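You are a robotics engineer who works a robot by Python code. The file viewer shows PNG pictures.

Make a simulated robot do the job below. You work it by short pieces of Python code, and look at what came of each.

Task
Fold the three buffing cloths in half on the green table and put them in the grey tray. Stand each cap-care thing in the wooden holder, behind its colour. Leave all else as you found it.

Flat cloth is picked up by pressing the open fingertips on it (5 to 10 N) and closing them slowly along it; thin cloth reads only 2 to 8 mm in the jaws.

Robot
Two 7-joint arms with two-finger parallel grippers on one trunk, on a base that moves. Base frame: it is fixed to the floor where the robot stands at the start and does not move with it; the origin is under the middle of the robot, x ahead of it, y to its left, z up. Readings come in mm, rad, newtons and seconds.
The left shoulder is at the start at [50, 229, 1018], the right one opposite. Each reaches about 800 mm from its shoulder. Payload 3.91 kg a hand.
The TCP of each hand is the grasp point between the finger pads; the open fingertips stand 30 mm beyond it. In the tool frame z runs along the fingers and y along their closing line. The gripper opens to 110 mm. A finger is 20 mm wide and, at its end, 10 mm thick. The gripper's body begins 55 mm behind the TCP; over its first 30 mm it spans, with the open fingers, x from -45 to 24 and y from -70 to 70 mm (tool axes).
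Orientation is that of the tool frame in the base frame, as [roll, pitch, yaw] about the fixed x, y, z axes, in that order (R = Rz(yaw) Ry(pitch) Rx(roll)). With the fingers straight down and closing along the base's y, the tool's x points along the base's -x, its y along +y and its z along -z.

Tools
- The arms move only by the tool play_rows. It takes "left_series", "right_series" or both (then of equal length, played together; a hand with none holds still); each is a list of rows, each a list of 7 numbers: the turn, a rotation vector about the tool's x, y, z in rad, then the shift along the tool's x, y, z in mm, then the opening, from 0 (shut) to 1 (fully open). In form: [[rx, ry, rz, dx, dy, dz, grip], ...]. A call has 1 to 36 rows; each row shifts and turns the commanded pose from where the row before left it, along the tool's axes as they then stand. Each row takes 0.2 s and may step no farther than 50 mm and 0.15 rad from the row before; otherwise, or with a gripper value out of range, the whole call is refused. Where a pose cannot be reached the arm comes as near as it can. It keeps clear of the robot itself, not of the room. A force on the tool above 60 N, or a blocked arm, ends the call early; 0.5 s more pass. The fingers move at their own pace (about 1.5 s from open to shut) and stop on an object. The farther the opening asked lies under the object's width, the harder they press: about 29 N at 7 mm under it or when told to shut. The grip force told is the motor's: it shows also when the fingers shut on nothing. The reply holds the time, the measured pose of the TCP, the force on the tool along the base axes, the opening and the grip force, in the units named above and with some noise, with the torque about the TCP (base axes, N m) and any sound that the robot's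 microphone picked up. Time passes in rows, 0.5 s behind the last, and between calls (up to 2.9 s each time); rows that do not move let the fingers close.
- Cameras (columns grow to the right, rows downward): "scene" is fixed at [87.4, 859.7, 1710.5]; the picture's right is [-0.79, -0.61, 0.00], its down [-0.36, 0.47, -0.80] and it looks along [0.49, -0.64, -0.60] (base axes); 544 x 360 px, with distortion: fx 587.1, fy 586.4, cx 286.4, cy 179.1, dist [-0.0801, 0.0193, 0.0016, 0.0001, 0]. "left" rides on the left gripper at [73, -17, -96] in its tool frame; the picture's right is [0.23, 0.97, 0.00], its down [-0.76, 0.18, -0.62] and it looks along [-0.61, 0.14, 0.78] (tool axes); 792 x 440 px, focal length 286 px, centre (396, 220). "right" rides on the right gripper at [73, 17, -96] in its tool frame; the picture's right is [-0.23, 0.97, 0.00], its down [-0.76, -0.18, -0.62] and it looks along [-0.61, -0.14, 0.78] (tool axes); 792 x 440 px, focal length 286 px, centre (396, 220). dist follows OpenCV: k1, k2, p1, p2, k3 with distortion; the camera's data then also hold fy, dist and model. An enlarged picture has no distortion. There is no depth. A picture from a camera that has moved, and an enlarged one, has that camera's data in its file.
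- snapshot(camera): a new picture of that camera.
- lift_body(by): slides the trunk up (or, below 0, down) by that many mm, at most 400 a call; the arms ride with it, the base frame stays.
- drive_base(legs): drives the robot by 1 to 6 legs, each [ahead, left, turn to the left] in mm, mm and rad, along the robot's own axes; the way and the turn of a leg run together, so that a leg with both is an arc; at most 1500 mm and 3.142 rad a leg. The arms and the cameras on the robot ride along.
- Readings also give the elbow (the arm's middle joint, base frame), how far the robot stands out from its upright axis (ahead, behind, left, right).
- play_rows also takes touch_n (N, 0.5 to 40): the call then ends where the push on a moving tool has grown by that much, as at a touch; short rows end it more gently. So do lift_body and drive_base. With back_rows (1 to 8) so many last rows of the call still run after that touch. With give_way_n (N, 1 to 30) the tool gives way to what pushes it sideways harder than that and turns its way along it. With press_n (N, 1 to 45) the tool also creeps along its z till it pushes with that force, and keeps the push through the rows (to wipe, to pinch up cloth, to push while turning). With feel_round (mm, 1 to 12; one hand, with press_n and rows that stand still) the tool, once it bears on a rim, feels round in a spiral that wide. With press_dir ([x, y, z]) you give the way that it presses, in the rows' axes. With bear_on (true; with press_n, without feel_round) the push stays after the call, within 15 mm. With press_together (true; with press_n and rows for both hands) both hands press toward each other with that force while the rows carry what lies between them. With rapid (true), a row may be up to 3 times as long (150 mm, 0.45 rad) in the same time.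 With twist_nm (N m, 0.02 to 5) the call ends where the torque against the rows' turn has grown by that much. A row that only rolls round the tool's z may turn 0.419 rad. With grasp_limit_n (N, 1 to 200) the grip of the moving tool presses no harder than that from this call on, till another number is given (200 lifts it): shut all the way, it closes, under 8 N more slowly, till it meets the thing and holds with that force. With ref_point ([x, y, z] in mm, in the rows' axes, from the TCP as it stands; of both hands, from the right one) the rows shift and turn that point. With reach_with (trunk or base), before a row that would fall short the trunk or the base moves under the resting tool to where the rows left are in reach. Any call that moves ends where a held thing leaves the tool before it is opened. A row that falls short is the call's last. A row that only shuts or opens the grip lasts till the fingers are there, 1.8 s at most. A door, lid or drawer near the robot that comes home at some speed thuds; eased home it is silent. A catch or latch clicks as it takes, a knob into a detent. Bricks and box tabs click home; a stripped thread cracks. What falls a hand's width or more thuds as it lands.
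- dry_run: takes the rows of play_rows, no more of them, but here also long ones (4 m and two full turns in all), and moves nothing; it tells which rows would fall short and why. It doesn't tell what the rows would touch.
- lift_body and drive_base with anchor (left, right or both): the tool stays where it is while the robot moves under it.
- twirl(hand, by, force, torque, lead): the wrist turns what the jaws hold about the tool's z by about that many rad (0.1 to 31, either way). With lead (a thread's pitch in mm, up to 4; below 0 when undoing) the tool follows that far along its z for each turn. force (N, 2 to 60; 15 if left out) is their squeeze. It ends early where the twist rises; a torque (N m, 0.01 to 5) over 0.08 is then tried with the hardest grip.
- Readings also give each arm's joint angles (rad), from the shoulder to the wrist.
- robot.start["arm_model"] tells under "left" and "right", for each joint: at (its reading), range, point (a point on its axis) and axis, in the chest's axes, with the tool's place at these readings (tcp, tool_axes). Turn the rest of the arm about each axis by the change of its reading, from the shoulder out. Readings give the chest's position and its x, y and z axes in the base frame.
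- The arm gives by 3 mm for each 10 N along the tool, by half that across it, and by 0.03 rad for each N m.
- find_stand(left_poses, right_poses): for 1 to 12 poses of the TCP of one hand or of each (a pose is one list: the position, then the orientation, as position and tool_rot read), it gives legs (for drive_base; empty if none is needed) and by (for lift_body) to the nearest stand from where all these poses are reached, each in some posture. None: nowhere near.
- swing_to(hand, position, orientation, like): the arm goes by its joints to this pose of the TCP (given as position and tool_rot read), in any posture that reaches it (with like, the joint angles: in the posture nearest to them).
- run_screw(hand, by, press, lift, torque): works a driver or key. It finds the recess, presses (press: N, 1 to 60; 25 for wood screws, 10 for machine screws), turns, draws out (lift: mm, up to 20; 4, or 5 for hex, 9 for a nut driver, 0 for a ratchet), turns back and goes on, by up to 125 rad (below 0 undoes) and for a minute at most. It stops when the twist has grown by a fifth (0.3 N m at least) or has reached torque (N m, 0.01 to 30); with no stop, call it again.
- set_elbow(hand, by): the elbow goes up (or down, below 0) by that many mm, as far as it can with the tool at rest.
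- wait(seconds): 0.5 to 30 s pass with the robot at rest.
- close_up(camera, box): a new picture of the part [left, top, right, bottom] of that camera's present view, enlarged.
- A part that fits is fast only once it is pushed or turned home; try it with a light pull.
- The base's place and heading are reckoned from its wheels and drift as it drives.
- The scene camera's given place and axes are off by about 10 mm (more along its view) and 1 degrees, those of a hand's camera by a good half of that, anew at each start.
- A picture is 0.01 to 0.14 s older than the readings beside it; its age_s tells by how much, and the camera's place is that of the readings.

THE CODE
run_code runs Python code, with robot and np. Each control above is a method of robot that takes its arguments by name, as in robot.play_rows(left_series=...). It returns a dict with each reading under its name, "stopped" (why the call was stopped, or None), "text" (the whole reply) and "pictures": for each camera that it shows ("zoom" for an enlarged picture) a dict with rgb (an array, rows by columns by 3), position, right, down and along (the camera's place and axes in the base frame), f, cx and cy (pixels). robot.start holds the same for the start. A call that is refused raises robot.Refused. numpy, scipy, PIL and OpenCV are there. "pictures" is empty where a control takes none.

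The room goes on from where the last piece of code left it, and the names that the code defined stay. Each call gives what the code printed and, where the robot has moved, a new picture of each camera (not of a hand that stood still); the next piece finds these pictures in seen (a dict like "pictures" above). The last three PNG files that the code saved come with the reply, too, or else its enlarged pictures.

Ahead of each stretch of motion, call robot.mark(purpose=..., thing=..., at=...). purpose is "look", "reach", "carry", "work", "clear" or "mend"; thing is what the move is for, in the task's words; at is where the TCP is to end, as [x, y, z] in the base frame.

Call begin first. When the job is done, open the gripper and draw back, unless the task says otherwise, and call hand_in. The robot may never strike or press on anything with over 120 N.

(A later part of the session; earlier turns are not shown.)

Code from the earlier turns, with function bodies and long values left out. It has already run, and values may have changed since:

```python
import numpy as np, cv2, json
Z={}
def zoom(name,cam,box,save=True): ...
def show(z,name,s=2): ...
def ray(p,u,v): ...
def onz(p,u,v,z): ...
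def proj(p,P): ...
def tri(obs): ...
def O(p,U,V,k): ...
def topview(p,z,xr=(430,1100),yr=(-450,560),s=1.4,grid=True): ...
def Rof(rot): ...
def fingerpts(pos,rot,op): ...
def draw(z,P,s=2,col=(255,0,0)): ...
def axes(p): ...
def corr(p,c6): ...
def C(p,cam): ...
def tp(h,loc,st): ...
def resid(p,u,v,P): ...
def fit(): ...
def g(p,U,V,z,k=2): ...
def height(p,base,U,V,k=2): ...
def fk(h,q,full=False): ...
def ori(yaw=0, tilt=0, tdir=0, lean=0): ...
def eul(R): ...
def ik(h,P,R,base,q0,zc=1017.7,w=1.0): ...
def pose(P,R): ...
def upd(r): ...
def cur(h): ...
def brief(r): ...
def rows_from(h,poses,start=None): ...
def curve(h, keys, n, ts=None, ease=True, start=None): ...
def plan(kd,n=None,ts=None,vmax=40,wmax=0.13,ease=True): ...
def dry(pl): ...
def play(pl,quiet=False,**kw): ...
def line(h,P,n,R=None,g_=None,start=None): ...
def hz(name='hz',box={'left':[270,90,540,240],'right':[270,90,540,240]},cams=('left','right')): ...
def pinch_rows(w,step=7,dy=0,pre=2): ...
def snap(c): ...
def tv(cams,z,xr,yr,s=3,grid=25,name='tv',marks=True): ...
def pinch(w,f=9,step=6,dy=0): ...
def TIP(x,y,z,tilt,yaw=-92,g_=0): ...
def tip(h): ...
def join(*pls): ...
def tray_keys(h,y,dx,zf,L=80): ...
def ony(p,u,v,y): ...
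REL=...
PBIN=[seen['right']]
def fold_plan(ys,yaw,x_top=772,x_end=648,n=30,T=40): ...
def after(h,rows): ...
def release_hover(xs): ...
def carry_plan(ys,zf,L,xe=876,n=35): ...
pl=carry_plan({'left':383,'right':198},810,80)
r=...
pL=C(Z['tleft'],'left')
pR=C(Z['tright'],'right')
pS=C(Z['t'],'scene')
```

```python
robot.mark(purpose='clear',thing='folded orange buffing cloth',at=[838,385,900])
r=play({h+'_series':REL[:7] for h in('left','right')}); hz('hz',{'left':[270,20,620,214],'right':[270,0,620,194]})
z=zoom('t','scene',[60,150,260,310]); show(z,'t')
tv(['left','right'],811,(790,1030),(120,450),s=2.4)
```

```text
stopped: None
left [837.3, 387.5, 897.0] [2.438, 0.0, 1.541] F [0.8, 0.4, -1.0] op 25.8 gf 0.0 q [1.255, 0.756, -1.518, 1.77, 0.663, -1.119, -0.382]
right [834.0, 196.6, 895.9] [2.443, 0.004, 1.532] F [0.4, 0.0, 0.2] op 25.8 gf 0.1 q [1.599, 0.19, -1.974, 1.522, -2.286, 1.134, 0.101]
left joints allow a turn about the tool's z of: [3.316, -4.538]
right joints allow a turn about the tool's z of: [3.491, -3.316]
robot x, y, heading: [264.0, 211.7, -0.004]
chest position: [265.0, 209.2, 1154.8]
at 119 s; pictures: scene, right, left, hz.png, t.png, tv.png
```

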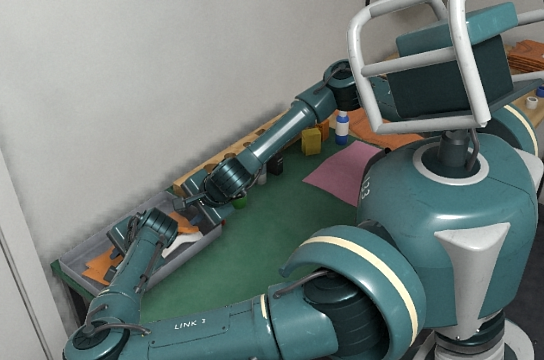

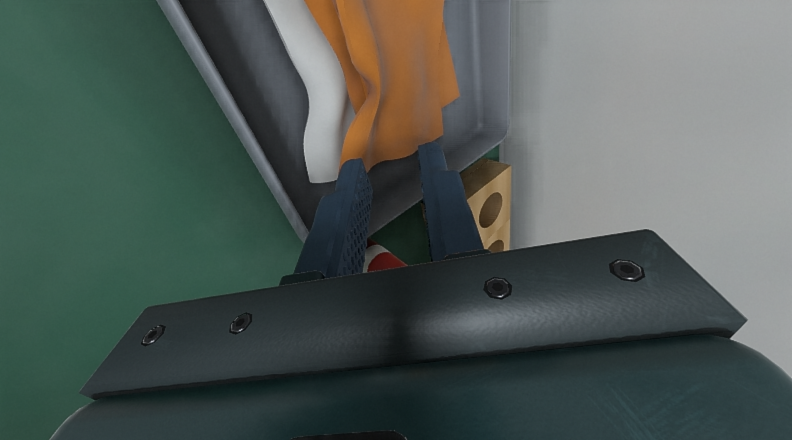

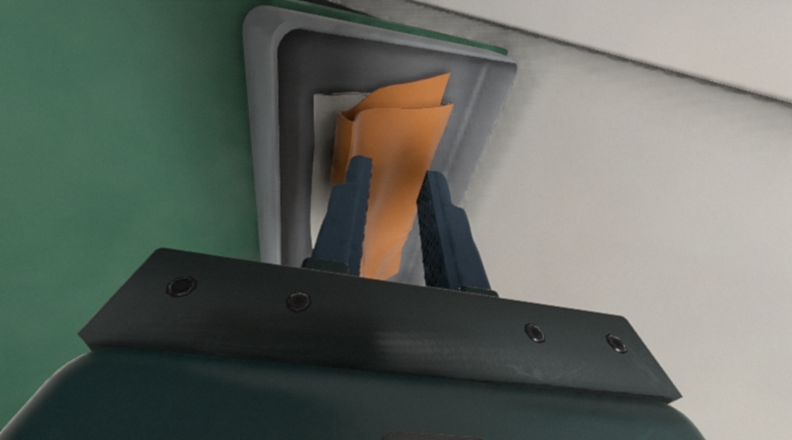

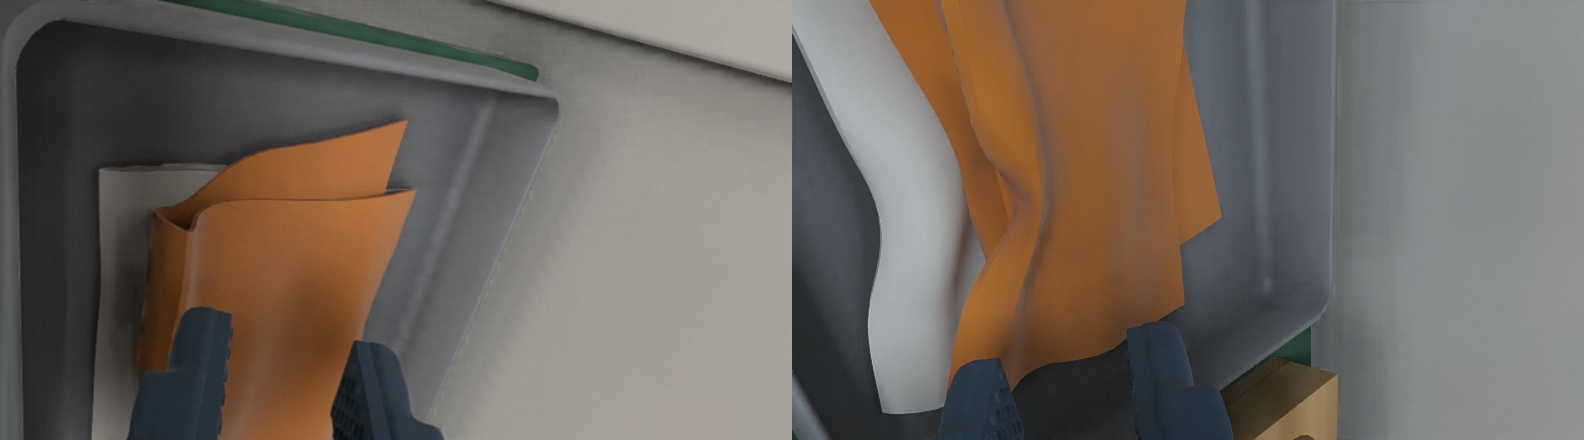

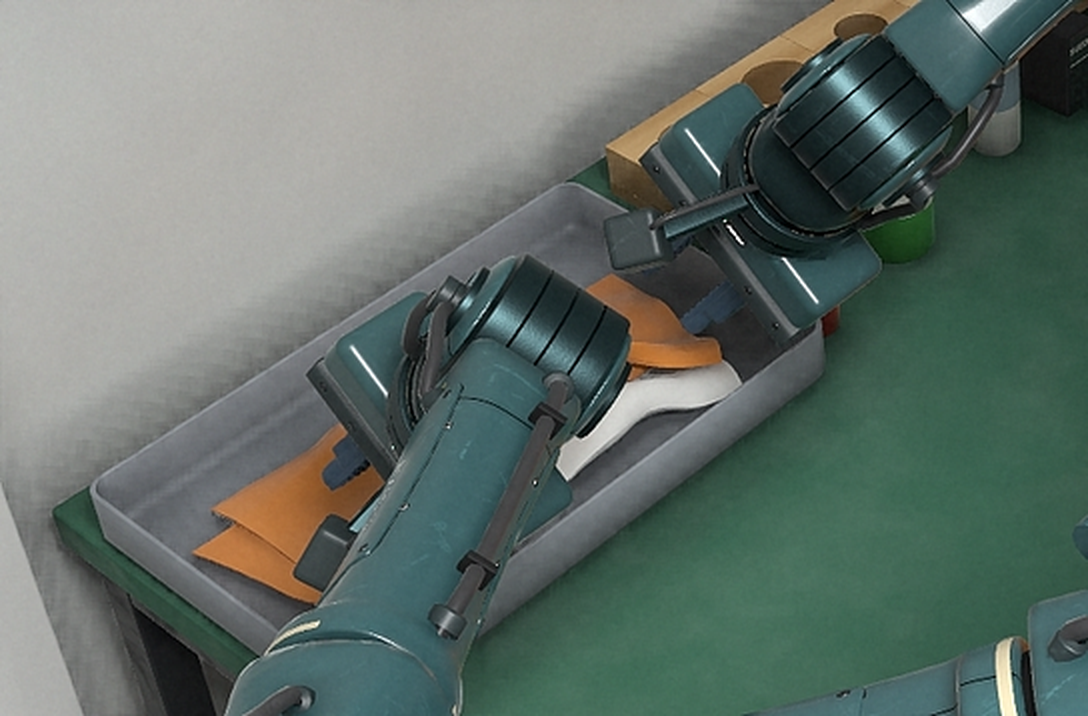

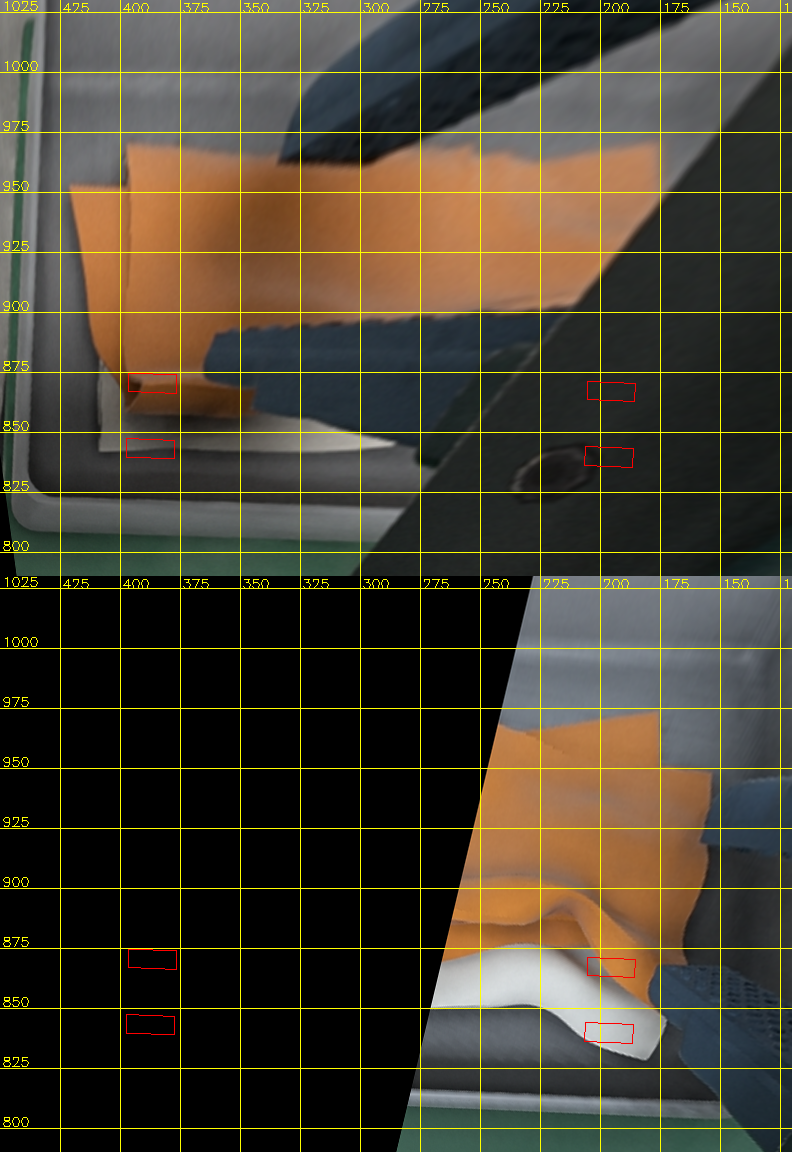

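```python
robot.mark(purpose='mend',thing='folded orange buffing cloth',at=[920,390,842])
pl=plan({'left':[TIP(925,372,860,35),TIP(942,370,823,35)],'right':[TIP(912,188,860,35),TIP(926,183,823,35)]},n=8)
r=dry(pl)
def slide(dd,n,f=3):
    pl={}
    for h,d in dd.items():
        P,R=cur(h); pl[h+'_series']=[[0,0,0,0,0,0,0]]*2+rows_from(h,curve(h,[(P+d,R,0)],n,ease=False))
    return play(pl,press_n=f,press_dir=[float(v) for v in cur(list(dd)[0])[1].T@np.array([0,0,-1.])])
if 'every row' in r['text']:
    r=play(pl,quiet=True); print(r['left_force'],r['right_force'])
    r=slide({'left':np.array([-3,11,0]),'right':np.array([11,11,0])},4)
    hz('hz',{'left':[270,20,620,214],'right':[270,0,620,194]})
    z=zoom('t','scene',[60,150,260,310]); show(z,'t')
    tv(['left','right'],811,(790,1030),(120,450),s=2.4)
```

```text
8 rows; every row is in reach
[0.2, 0.3, -0.8] [0.4, 0.4, 0.3]
stopped: None
left [921.3, 380.1, 840.5] [2.525, 0.004, 1.534] F [1.0, -0.6, 3.0] op 0.0 gf 22.6 q [1.239, 0.497, -1.529, 1.213, 0.852, -0.923, -0.656]
right [919.5, 195.4, 840.7] [2.534, 0.004, 1.533] F [-0.2, 0.4, 0.7] op 0.0 gf 22.7 q [1.431, 0.01, -1.934, 0.902, -2.073, 0.911, -0.323]
left joints allow a turn about the tool's z of: [2.618, -4.712]
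right joints allow a turn about the tool's z of: [3.665, -2.793]
robot x, y, heading: [264.0, 211.7, -0.004]
chest position: [264.3, 209.3, 1153.7]
at 122 s; pictures: scene, right, left, hz.png, t.png, tv.png
```

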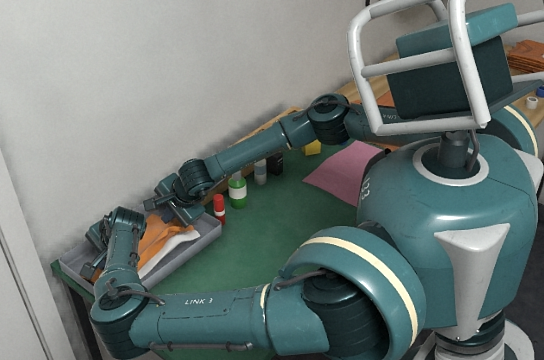

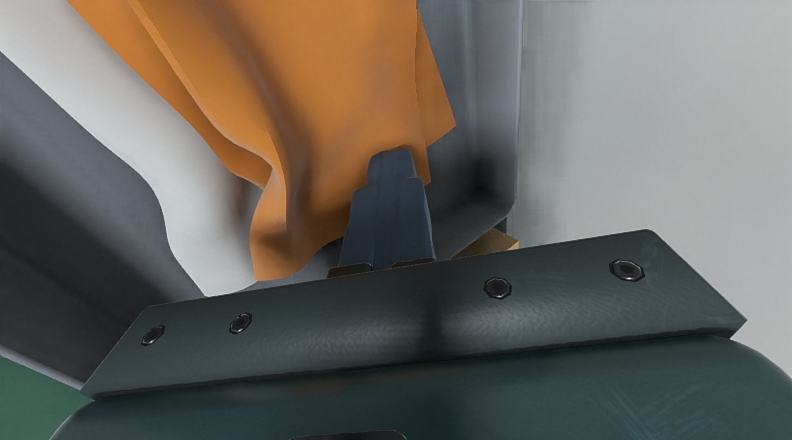

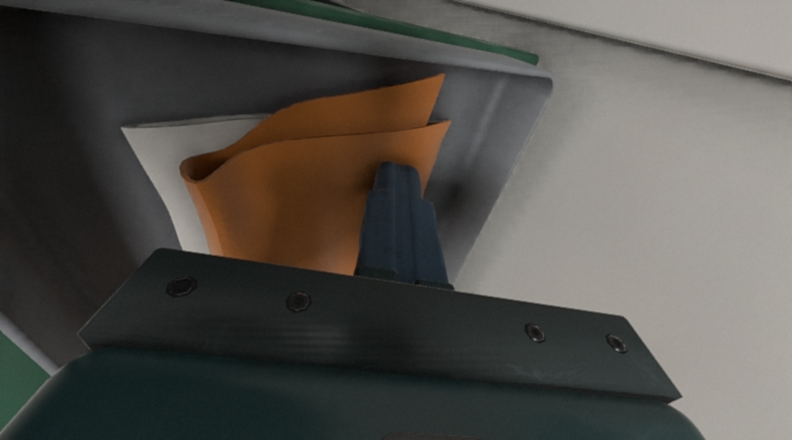

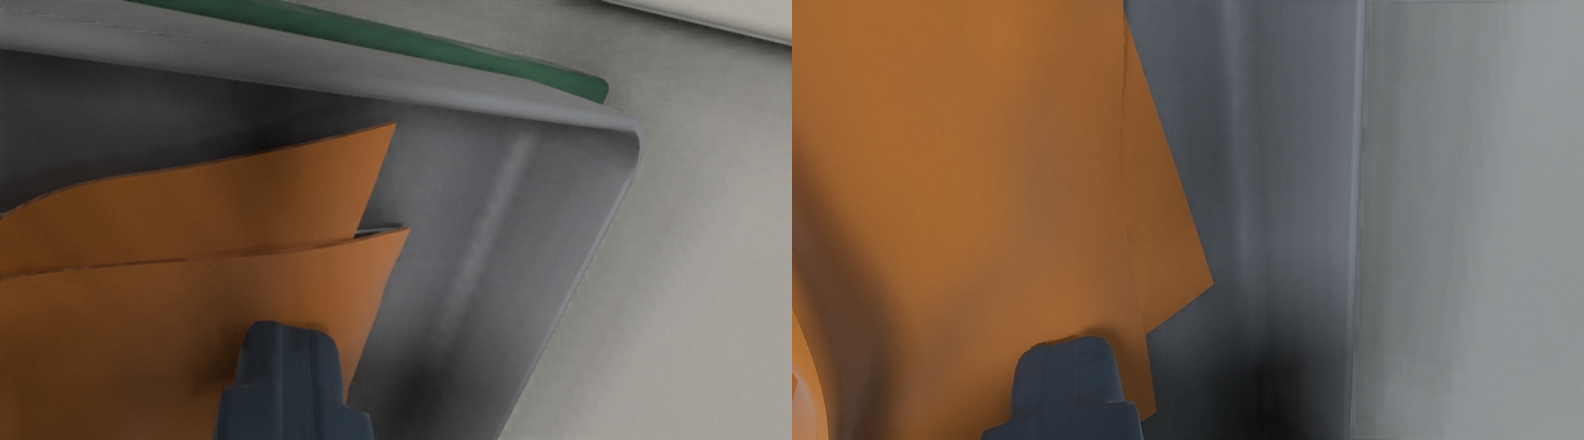

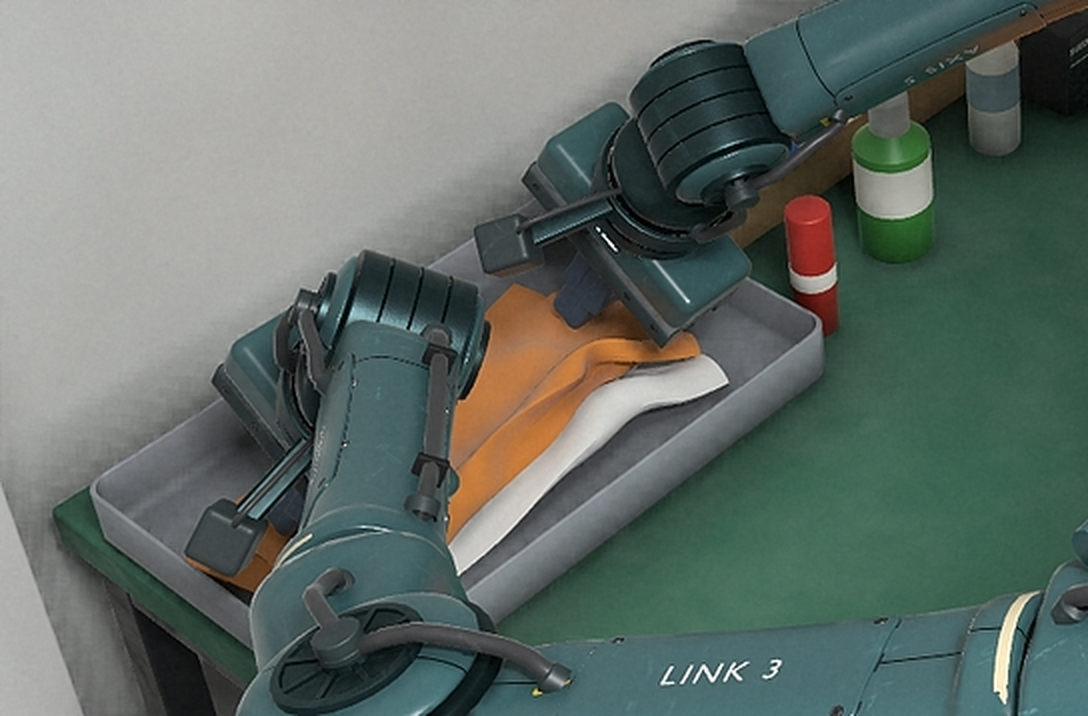

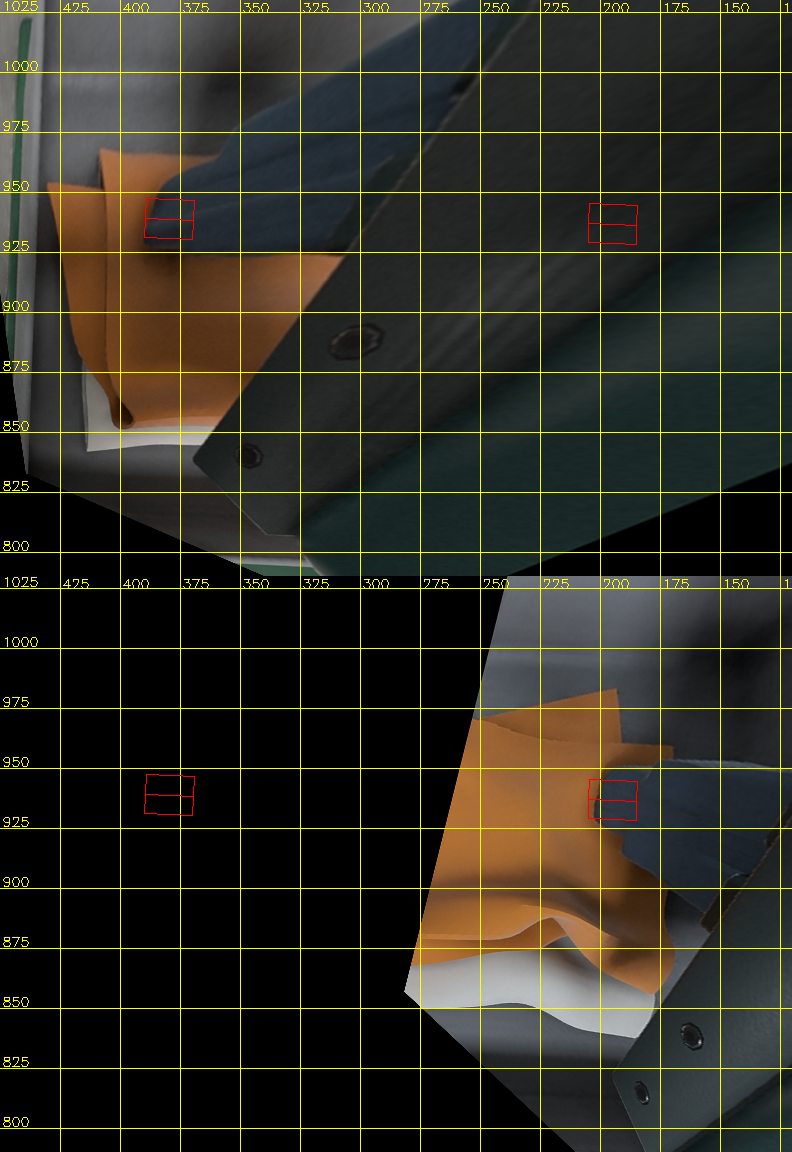

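```python
t=tip('right')
pl=plan({'right':[TIP(t[0]+8,t[1]+4,830,38),TIP(974,208,828,41),TIP(979,209,816,42)]},n=7)
r=dry(pl)
if 'every row' in r['text']:
    r=play(pl,quiet=True); print(r['right_force'])
    r=play({'right_series':[[0,0,0,0,0,0,0]]*5},press_n=5,press_dir=[float(v) for v in cur('right')[1].T@np.array([0,0,-1.])],bear_on=True)
    hz('hz',{'left':[270,20,620,214],'right':[270,40,620,234]})
```

```text
7 rows; every row is in reach
[0.0, 0.7, 0.1]
stopped: None
left [921.0, 380.3, 840.5] [2.524, 0.004, 1.534] F [1.2, -0.5, 2.7] op 0.0 gf 22.4 q [1.237, 0.497, -1.529, 1.213, 0.85, -0.922, -0.656]
right [958.5, 210.1, 834.6] [2.4, -0.005, 1.54] F [-0.4, -0.2, 5.1] op 0.0 gf 23.4 q [1.353, -0.136, -1.95, 0.595, -2.143, 0.763, -0.367]
right joints allow a turn about the tool's z of: [3.665, -2.618]
robot x, y, heading: [264.0, 211.7, -0.004]
chest position: [263.8, 209.2, 1153.6]
at 125 s; pictures: scene, right, hz.png
```

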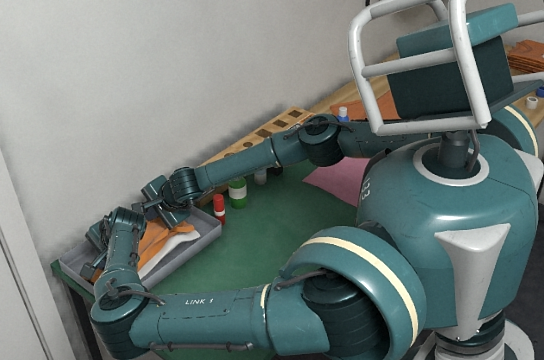

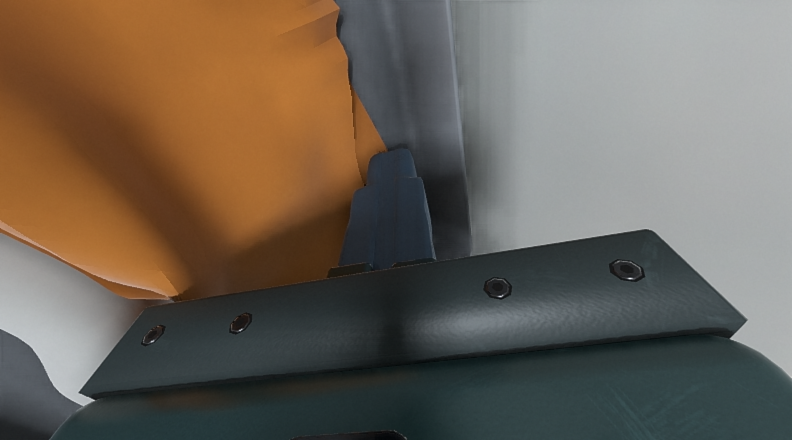

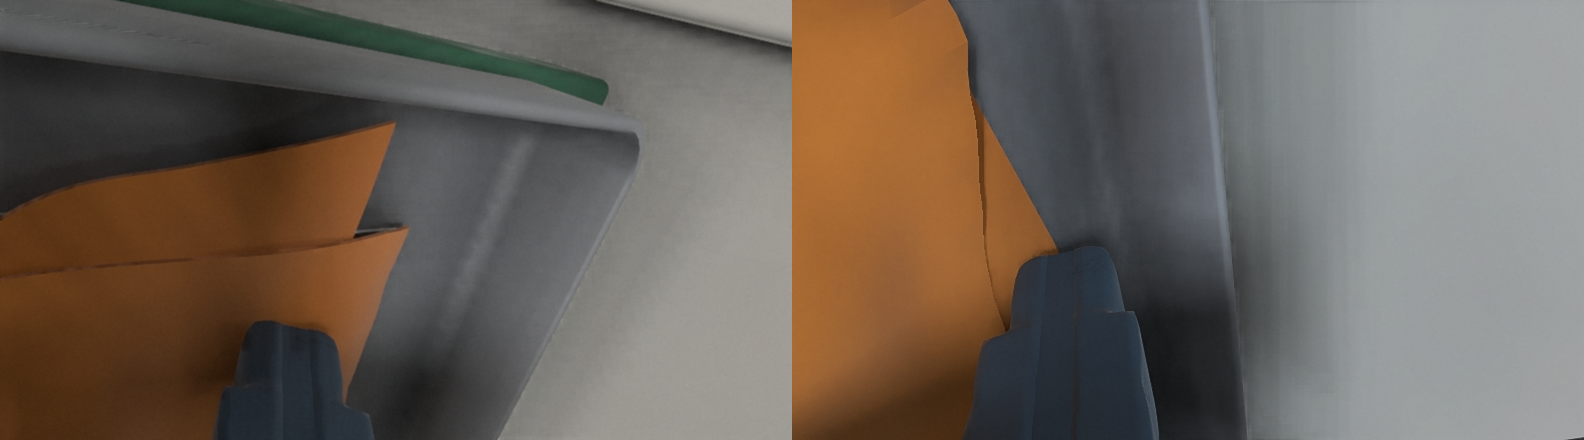

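```python
r=slide({'left':np.array([-6,18,0])},8,f=2)
hz('hz',{'left':[200,20,550,214],'right':[200,20,550,214]})
z=zoom('t','scene',[60,150,260,310]); show(z,'t')
tv(['left','right'],811,(790,1030),(120,450),s=2.4)
```

```text
stopped: None
left [914.8, 397.8, 840.8] [2.526, 0.003, 1.534] F [1.0, -1.2, 1.9] op 0.0 gf 23.2 q [1.232, 0.553, -1.525, 1.26, 0.855, -0.916, -0.667]
right [958.8, 210.8, 834.9] [2.4, -0.005, 1.541] F [0.0, 0.6, 4.9] op 0.0 gf 22.8 q [1.353, -0.136, -1.95, 0.595, -2.143, 0.761, -0.365]
left joints allow a turn about the tool's z of: [2.793, -4.712]
robot x, y, heading: [264.0, 211.7, -0.004]
chest position: [263.9, 209.4, 1153.5]
at 128 s; pictures: scene, left, hz.png, t.png, tv.png
```

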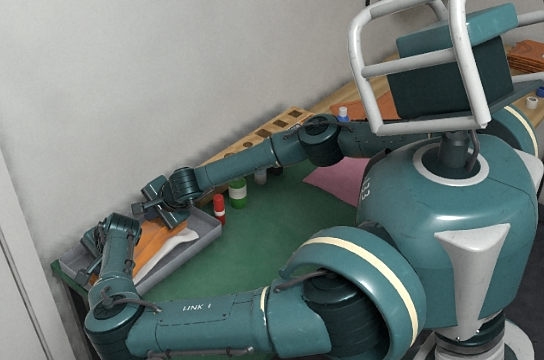

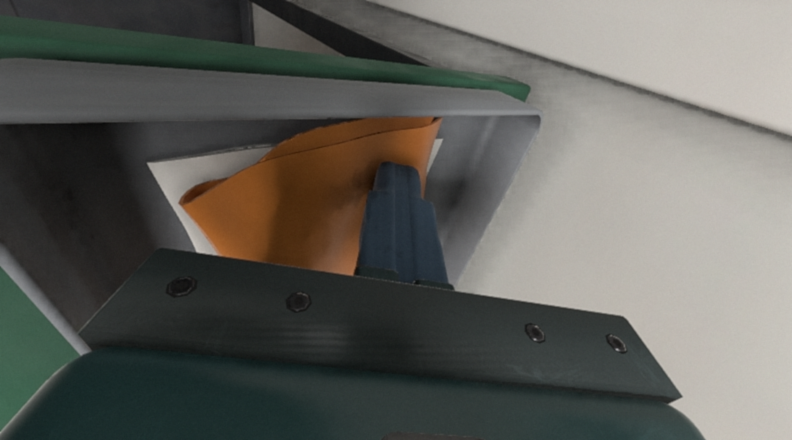

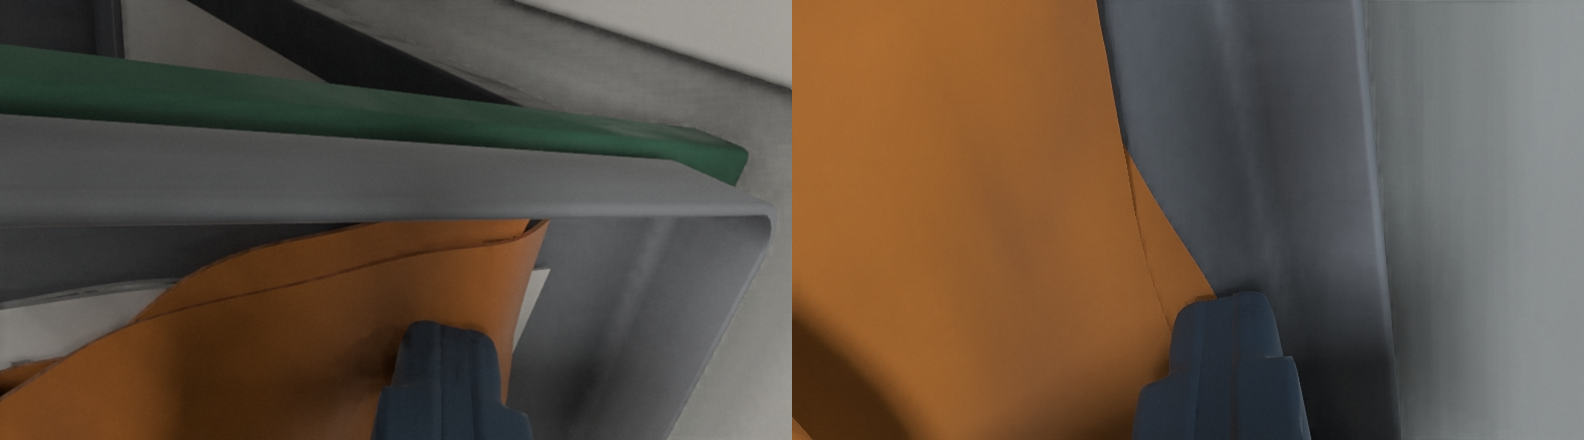

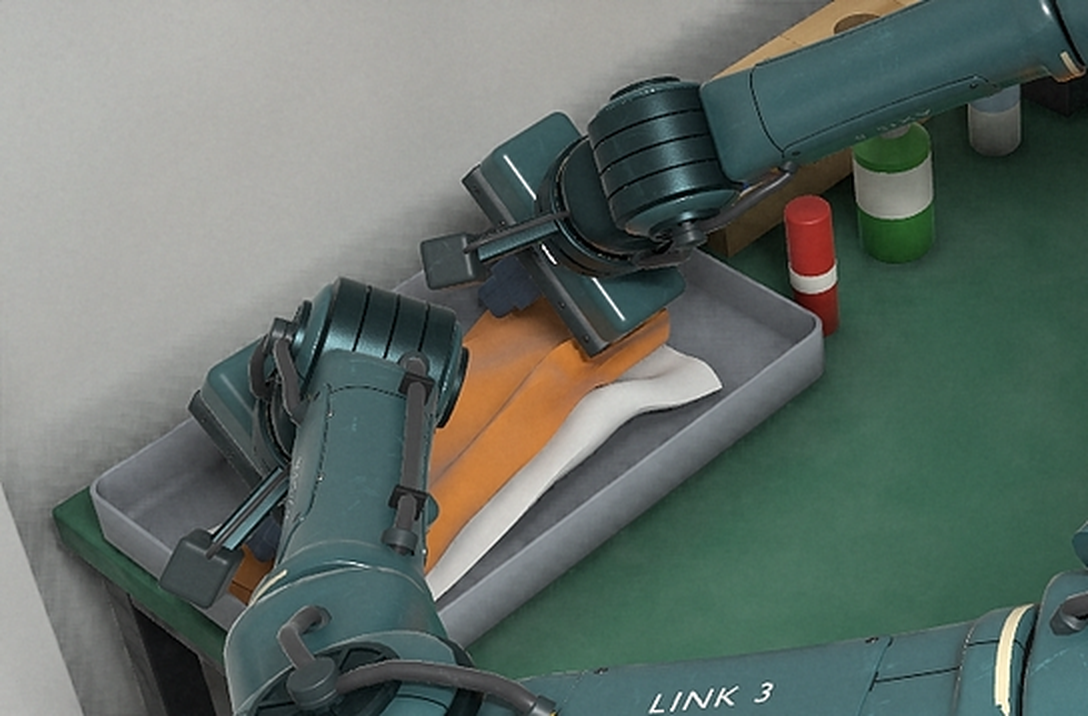

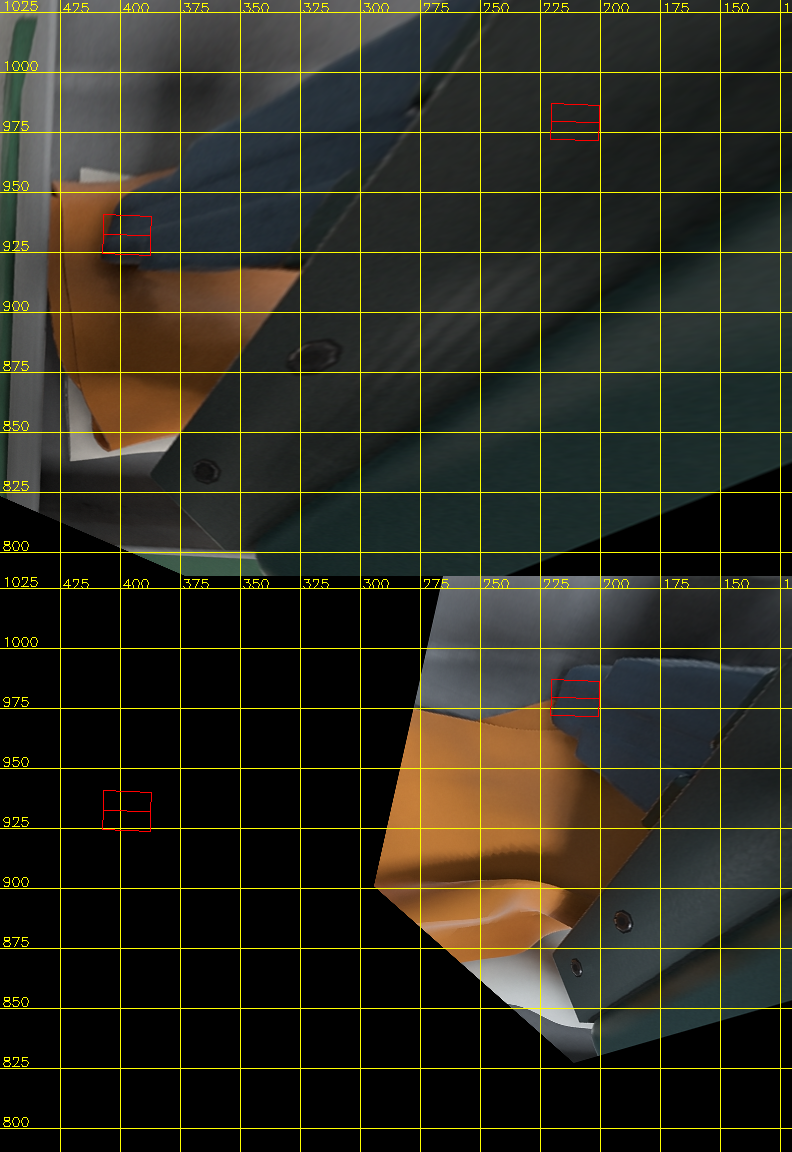

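```python
r=slide({'left':np.array([0,-16,0]),'right':np.array([-2,-16,0])},6,f=3)
robot.mark(purpose='clear',thing='folded orange buffing cloth',at=[800,380,950])
pl={}
for h in('left','right'):
    t=tip(h); pl[h+'_series']=rows_from(h,curve(h,[TIP(t[0]-8,t[1],850,36,g_=10),TIP(860,t[1],915,28,g_=40)],8))
r=play(pl)
hz('hz',{'left':[200,20,550,214],'right':[200,20,550,214]})
z=zoom('t','scene',[60,150,260,310]); show(z,'t')
tv(['left','right'],811,(790,1030),(120,450),s=2.4)
```

```text
stopped: None
left [915.3, 383.3, 840.7] [2.526, 0.002, 1.536] F [0.8, 0.7, 3.6] op 0.0 gf 22.6 q [1.23, 0.518, -1.524, 1.25, 0.836, -0.935, -0.642]
right [956.2, 194.9, 835.1] [2.4, -0.007, 1.543] F [0.0, 2.3, 3.8] op 0.0 gf 22.8 q [1.375, -0.066, -1.96, 0.702, -2.171, 0.766, -0.318]
left joints allow a turn about the tool's z of: [2.618, -4.712]
right joints allow a turn about the tool's z of: [3.665, -2.793]
robot x, y, heading: [264.0, 211.7, -0.004]
chest position: [263.8, 209.4, 1153.5]
stopped: None
left [846.5, 382.0, 939.6] [2.66, -0.004, 1.534] F [0.2, 0.4, -0.5] op 40.2 gf 0.2 q [1.375, 0.675, -1.442, 1.625, 1.028, -1.297, -0.613]
right [847.0, 194.2, 940.8] [2.658, 0.007, 1.526] F [0.1, 0.4, 0.3] op 40.7 gf 0.1 q [1.651, 0.188, -1.831, 1.368, -1.927, 1.208, -0.234]
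left joints allow a turn about the tool's z of: [2.443, -4.712]
right joints allow a turn about the tool's z of: [3.665, -2.793]
robot x, y, heading: [264.0, 211.7, -0.004]
chest position: [264.7, 209.4, 1153.8]
at 132 s; pictures: scene, right, left, hz.png, t.png, tv.png
```

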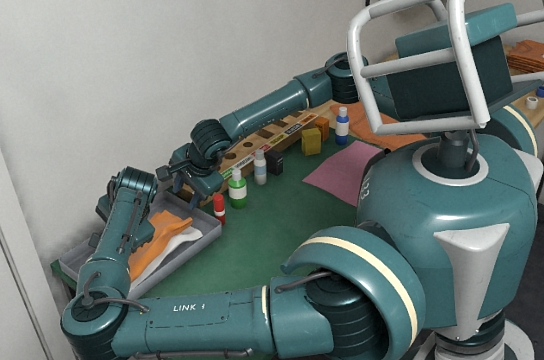

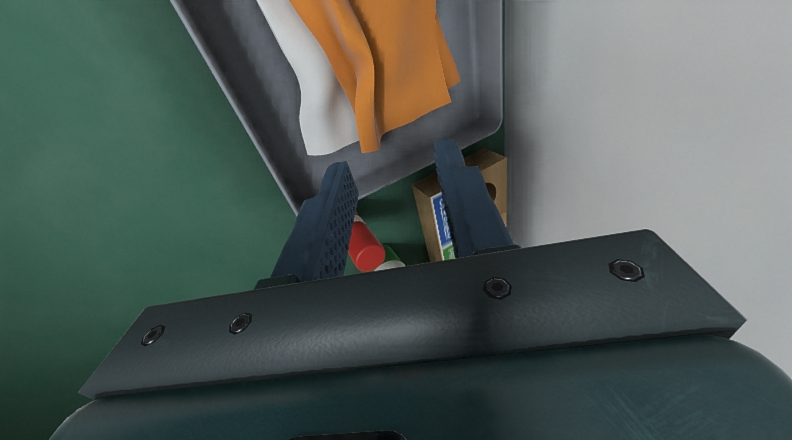

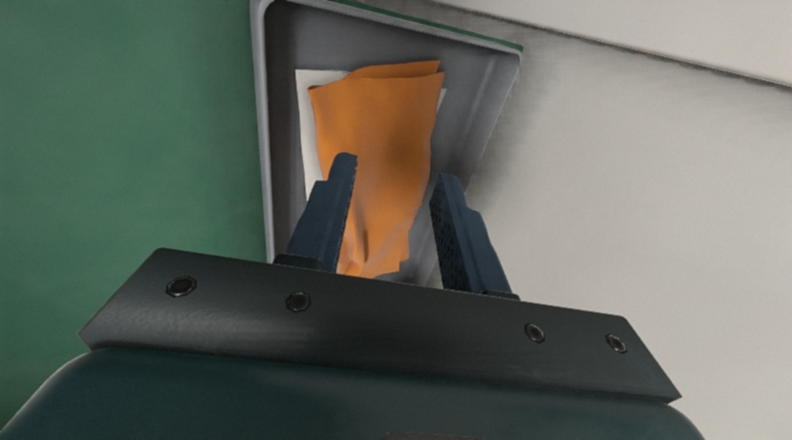

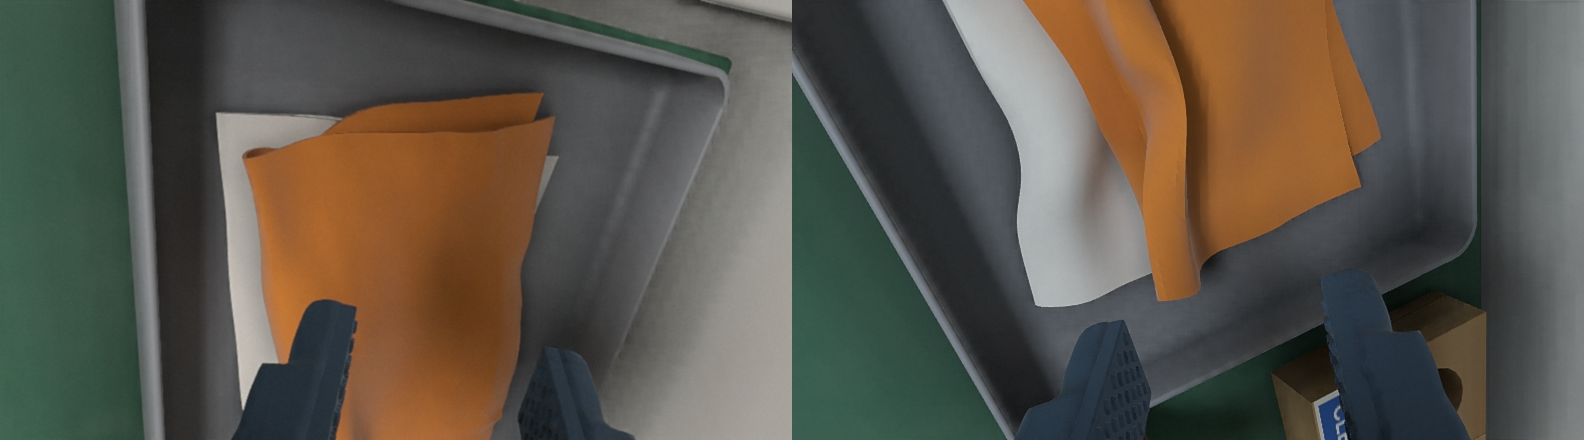

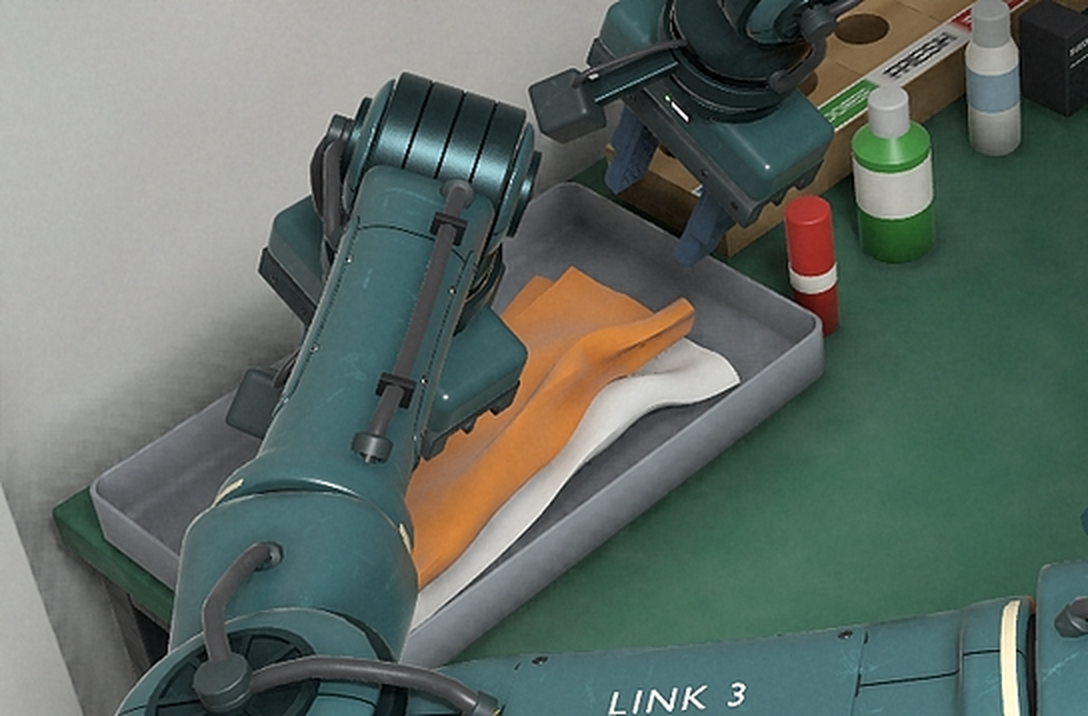

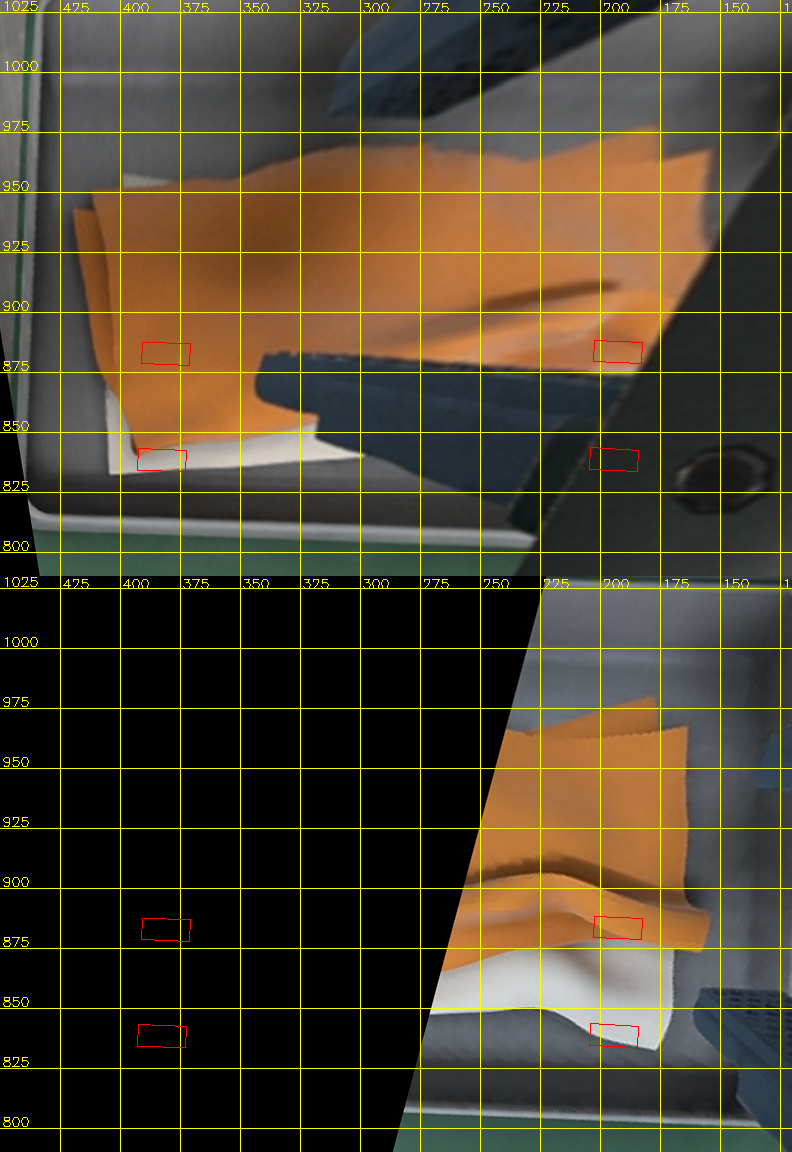

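```python
for z_ in(0,200,300,400): print(z_,onz(C(PBIN[0],'right'),143,230,z_),onz(C(PBIN[0],'right'),205,297,z_),onz(C(PBIN[0],'right'),80,250,z_))
r=robot.find_stand(left_poses=[pose(*TIP(650,-148,803,0)[:2]),pose(*TIP(775,-148,924,12)[:2]),pose(*TIP(655,-148,812,35)[:2])],right_poses=[pose(*TIP(640,-343,803,0)[:2]),pose(*TIP(745,-343,924,12)[:2]),pose(*TIP(635,-343,812,35)[:2])]); print(r['text'])
show(PBIN[0],'pb',2)
```

```text
0 [-610.5 -478.9    0. ] [-691.2 -960.7    0. ] [-985.4 -493.2    0. ]
200 [-335.4 -375.9  200. ] [-398.7 -753.7  200. ] [-629.4 -387.1  200. ]
300 [-197.8 -324.3  300. ] [-252.5 -650.2  300. ] [-451.5 -334.   300. ]
400 [ -60.3 -272.8  400. ] [-106.2 -546.7  400. ] [-273.5 -280.9  400. ]
legs: [[0.0, -300.0, 0.0], [0.0, 0.0, -0.262]]
by: 0.0
at 132 s; pictures: scene, pb.png
```

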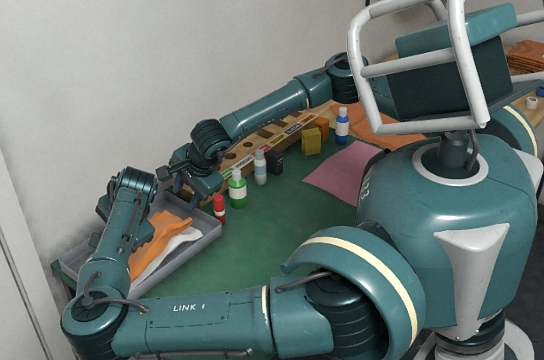

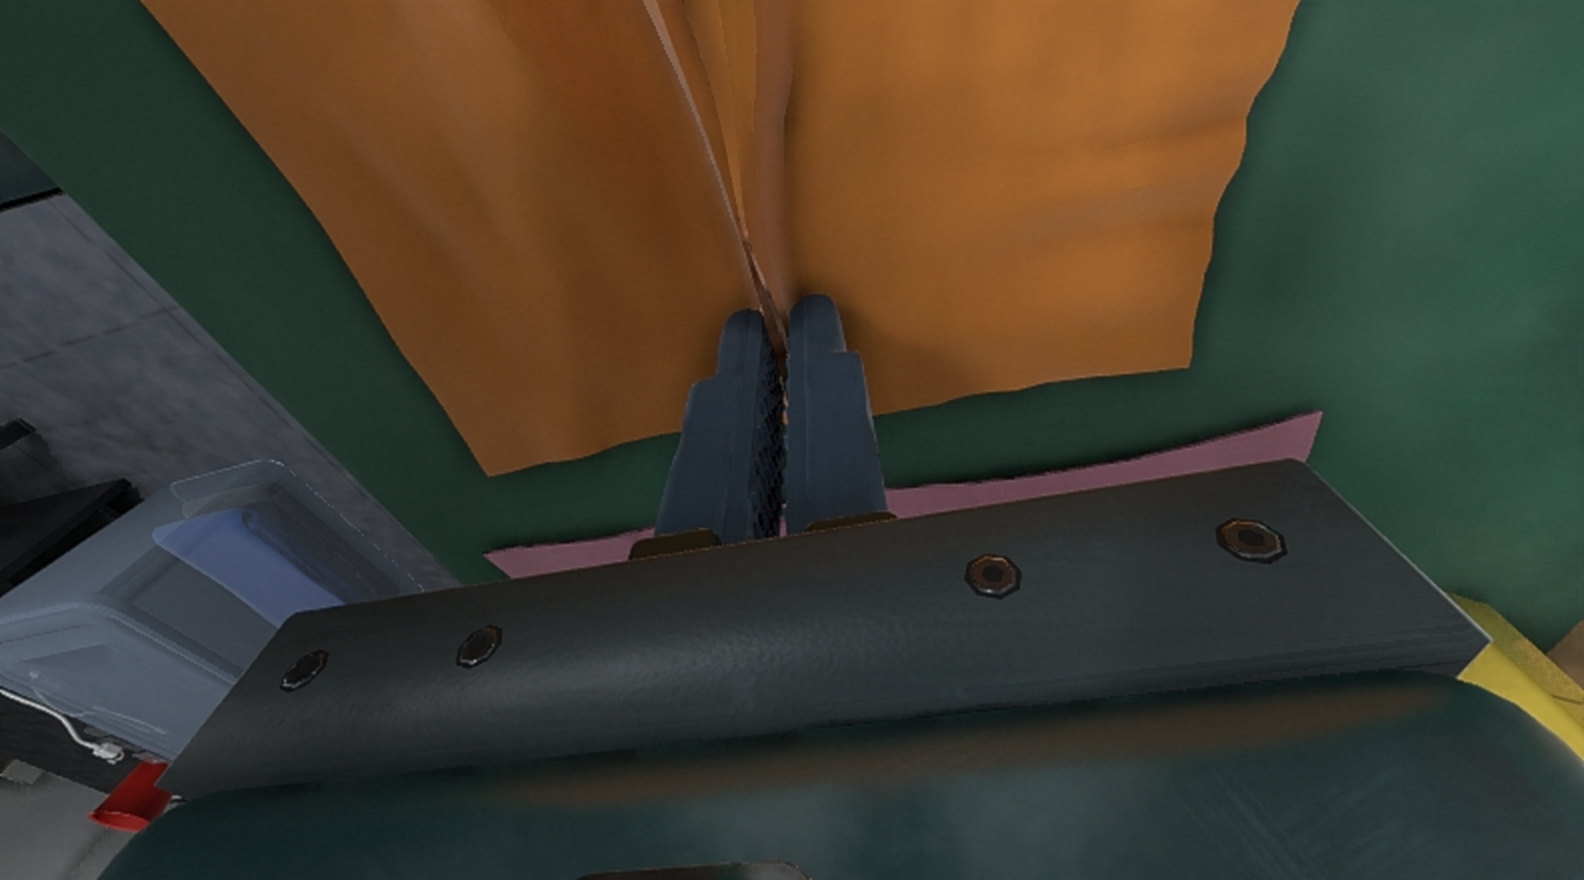

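```python
def longdry(kd):
    return robot.dry_run(**{h+'_series':rows_from(h,k) for h,k in kd.items()})['text']
for dy in(240,270,290):
    for T in(35,30):
        kd={}
        for h,x,y in(('left',650,-148),('right',640,-343)):
            y+=dy; kd[h]=[TIP(730,(tip(h)[1]+y)/2,900,15),TIP(x,y,850,0),TIP(x,y,803,0),TIP(x+20,y,905,3),TIP(x+105,y,924,12),TIP(x+50,y,861,23),TIP(x-15,y,812,T),TIP(x-33,y,845,T)]
        print(dy,T,longdry(kd))
```

```text
240 35 every row is in reach
240 30 every row is in reach
270 35 right hand would fall short: row 8 (row 8: joint 4 at its end (1 is at the shoulder); short by 11.0 mm and 0.0 rad; the last pose is in reach with the trunk moved by 50.0 mm; with reach_with the robot looks for a place from which the rows are in reach)
270 30 every row is in reach
290 35 right hand would fall short: row 8 (row 8: joint 4, 5 at its end (1 is at the shoulder); short by 15.0 mm and 0.0 rad; the last pose is in reach with the trunk moved by 50.0 mm; with reach_with the robot looks for a place from which the rows are in reach)
290 30 right hand would fall short: row 8 (row 8: joint 4 at its end (1 is at the shoulder); short by 7.0 mm and 0.0 rad; the last pose is in reach with the trunk moved by 50.0 mm; with reach_with the robot looks for a place from which the rows are in reach)
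at 132 s; pictures: scene
```

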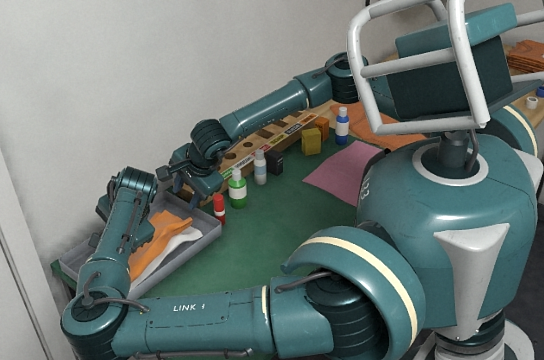

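```python
YP=-92.5
robot.mark(purpose='reach',thing='pink buffing cloth',at=[650,-148,870])
pl=plan({'left':[TIP(760,330,915,18,-92,55),TIP(650,92,845,0,YP,70)],'right':[TIP(755,138,915,18,-92,55),TIP(640,-103,845,0,YP,70)]},vmax=34)
r=dry(pl)
if 'every row' in r['text']:
    r=play(pl,quiet=True)
    z=zoom('t','scene',[60,150,260,310]); show(z,'t')
    r=upd(robot.drive_base(legs=[[1,-240,0.004]])); brief(r); print(r['robot x, y, heading'])
    tv(['left','right'],803,(490,860),(-410,-80),s=2.4)
```

```text
15 rows; every row is in reach
stopped: None
left [652.0, -146.3, 874.8] [3.14, -0.002, 1.536] F [0.3, -0.2, 0.0] op 71.3 gf 0.0 q [1.269, -0.094, -1.525, 1.405, 1.26, -1.595, -0.115]
right [642.8, -340.3, 874.2] [-3.14, -0.004, 1.536] F [-0.1, 0.6, 0.3] op 70.6 gf 0.0 q [1.653, 1.216, -1.979, 2.053, -1.698, 1.264, -0.688]
[262.6, -29.0, -0.002]
at 138 s; pictures: scene, right, left, t.png, tv.png
```

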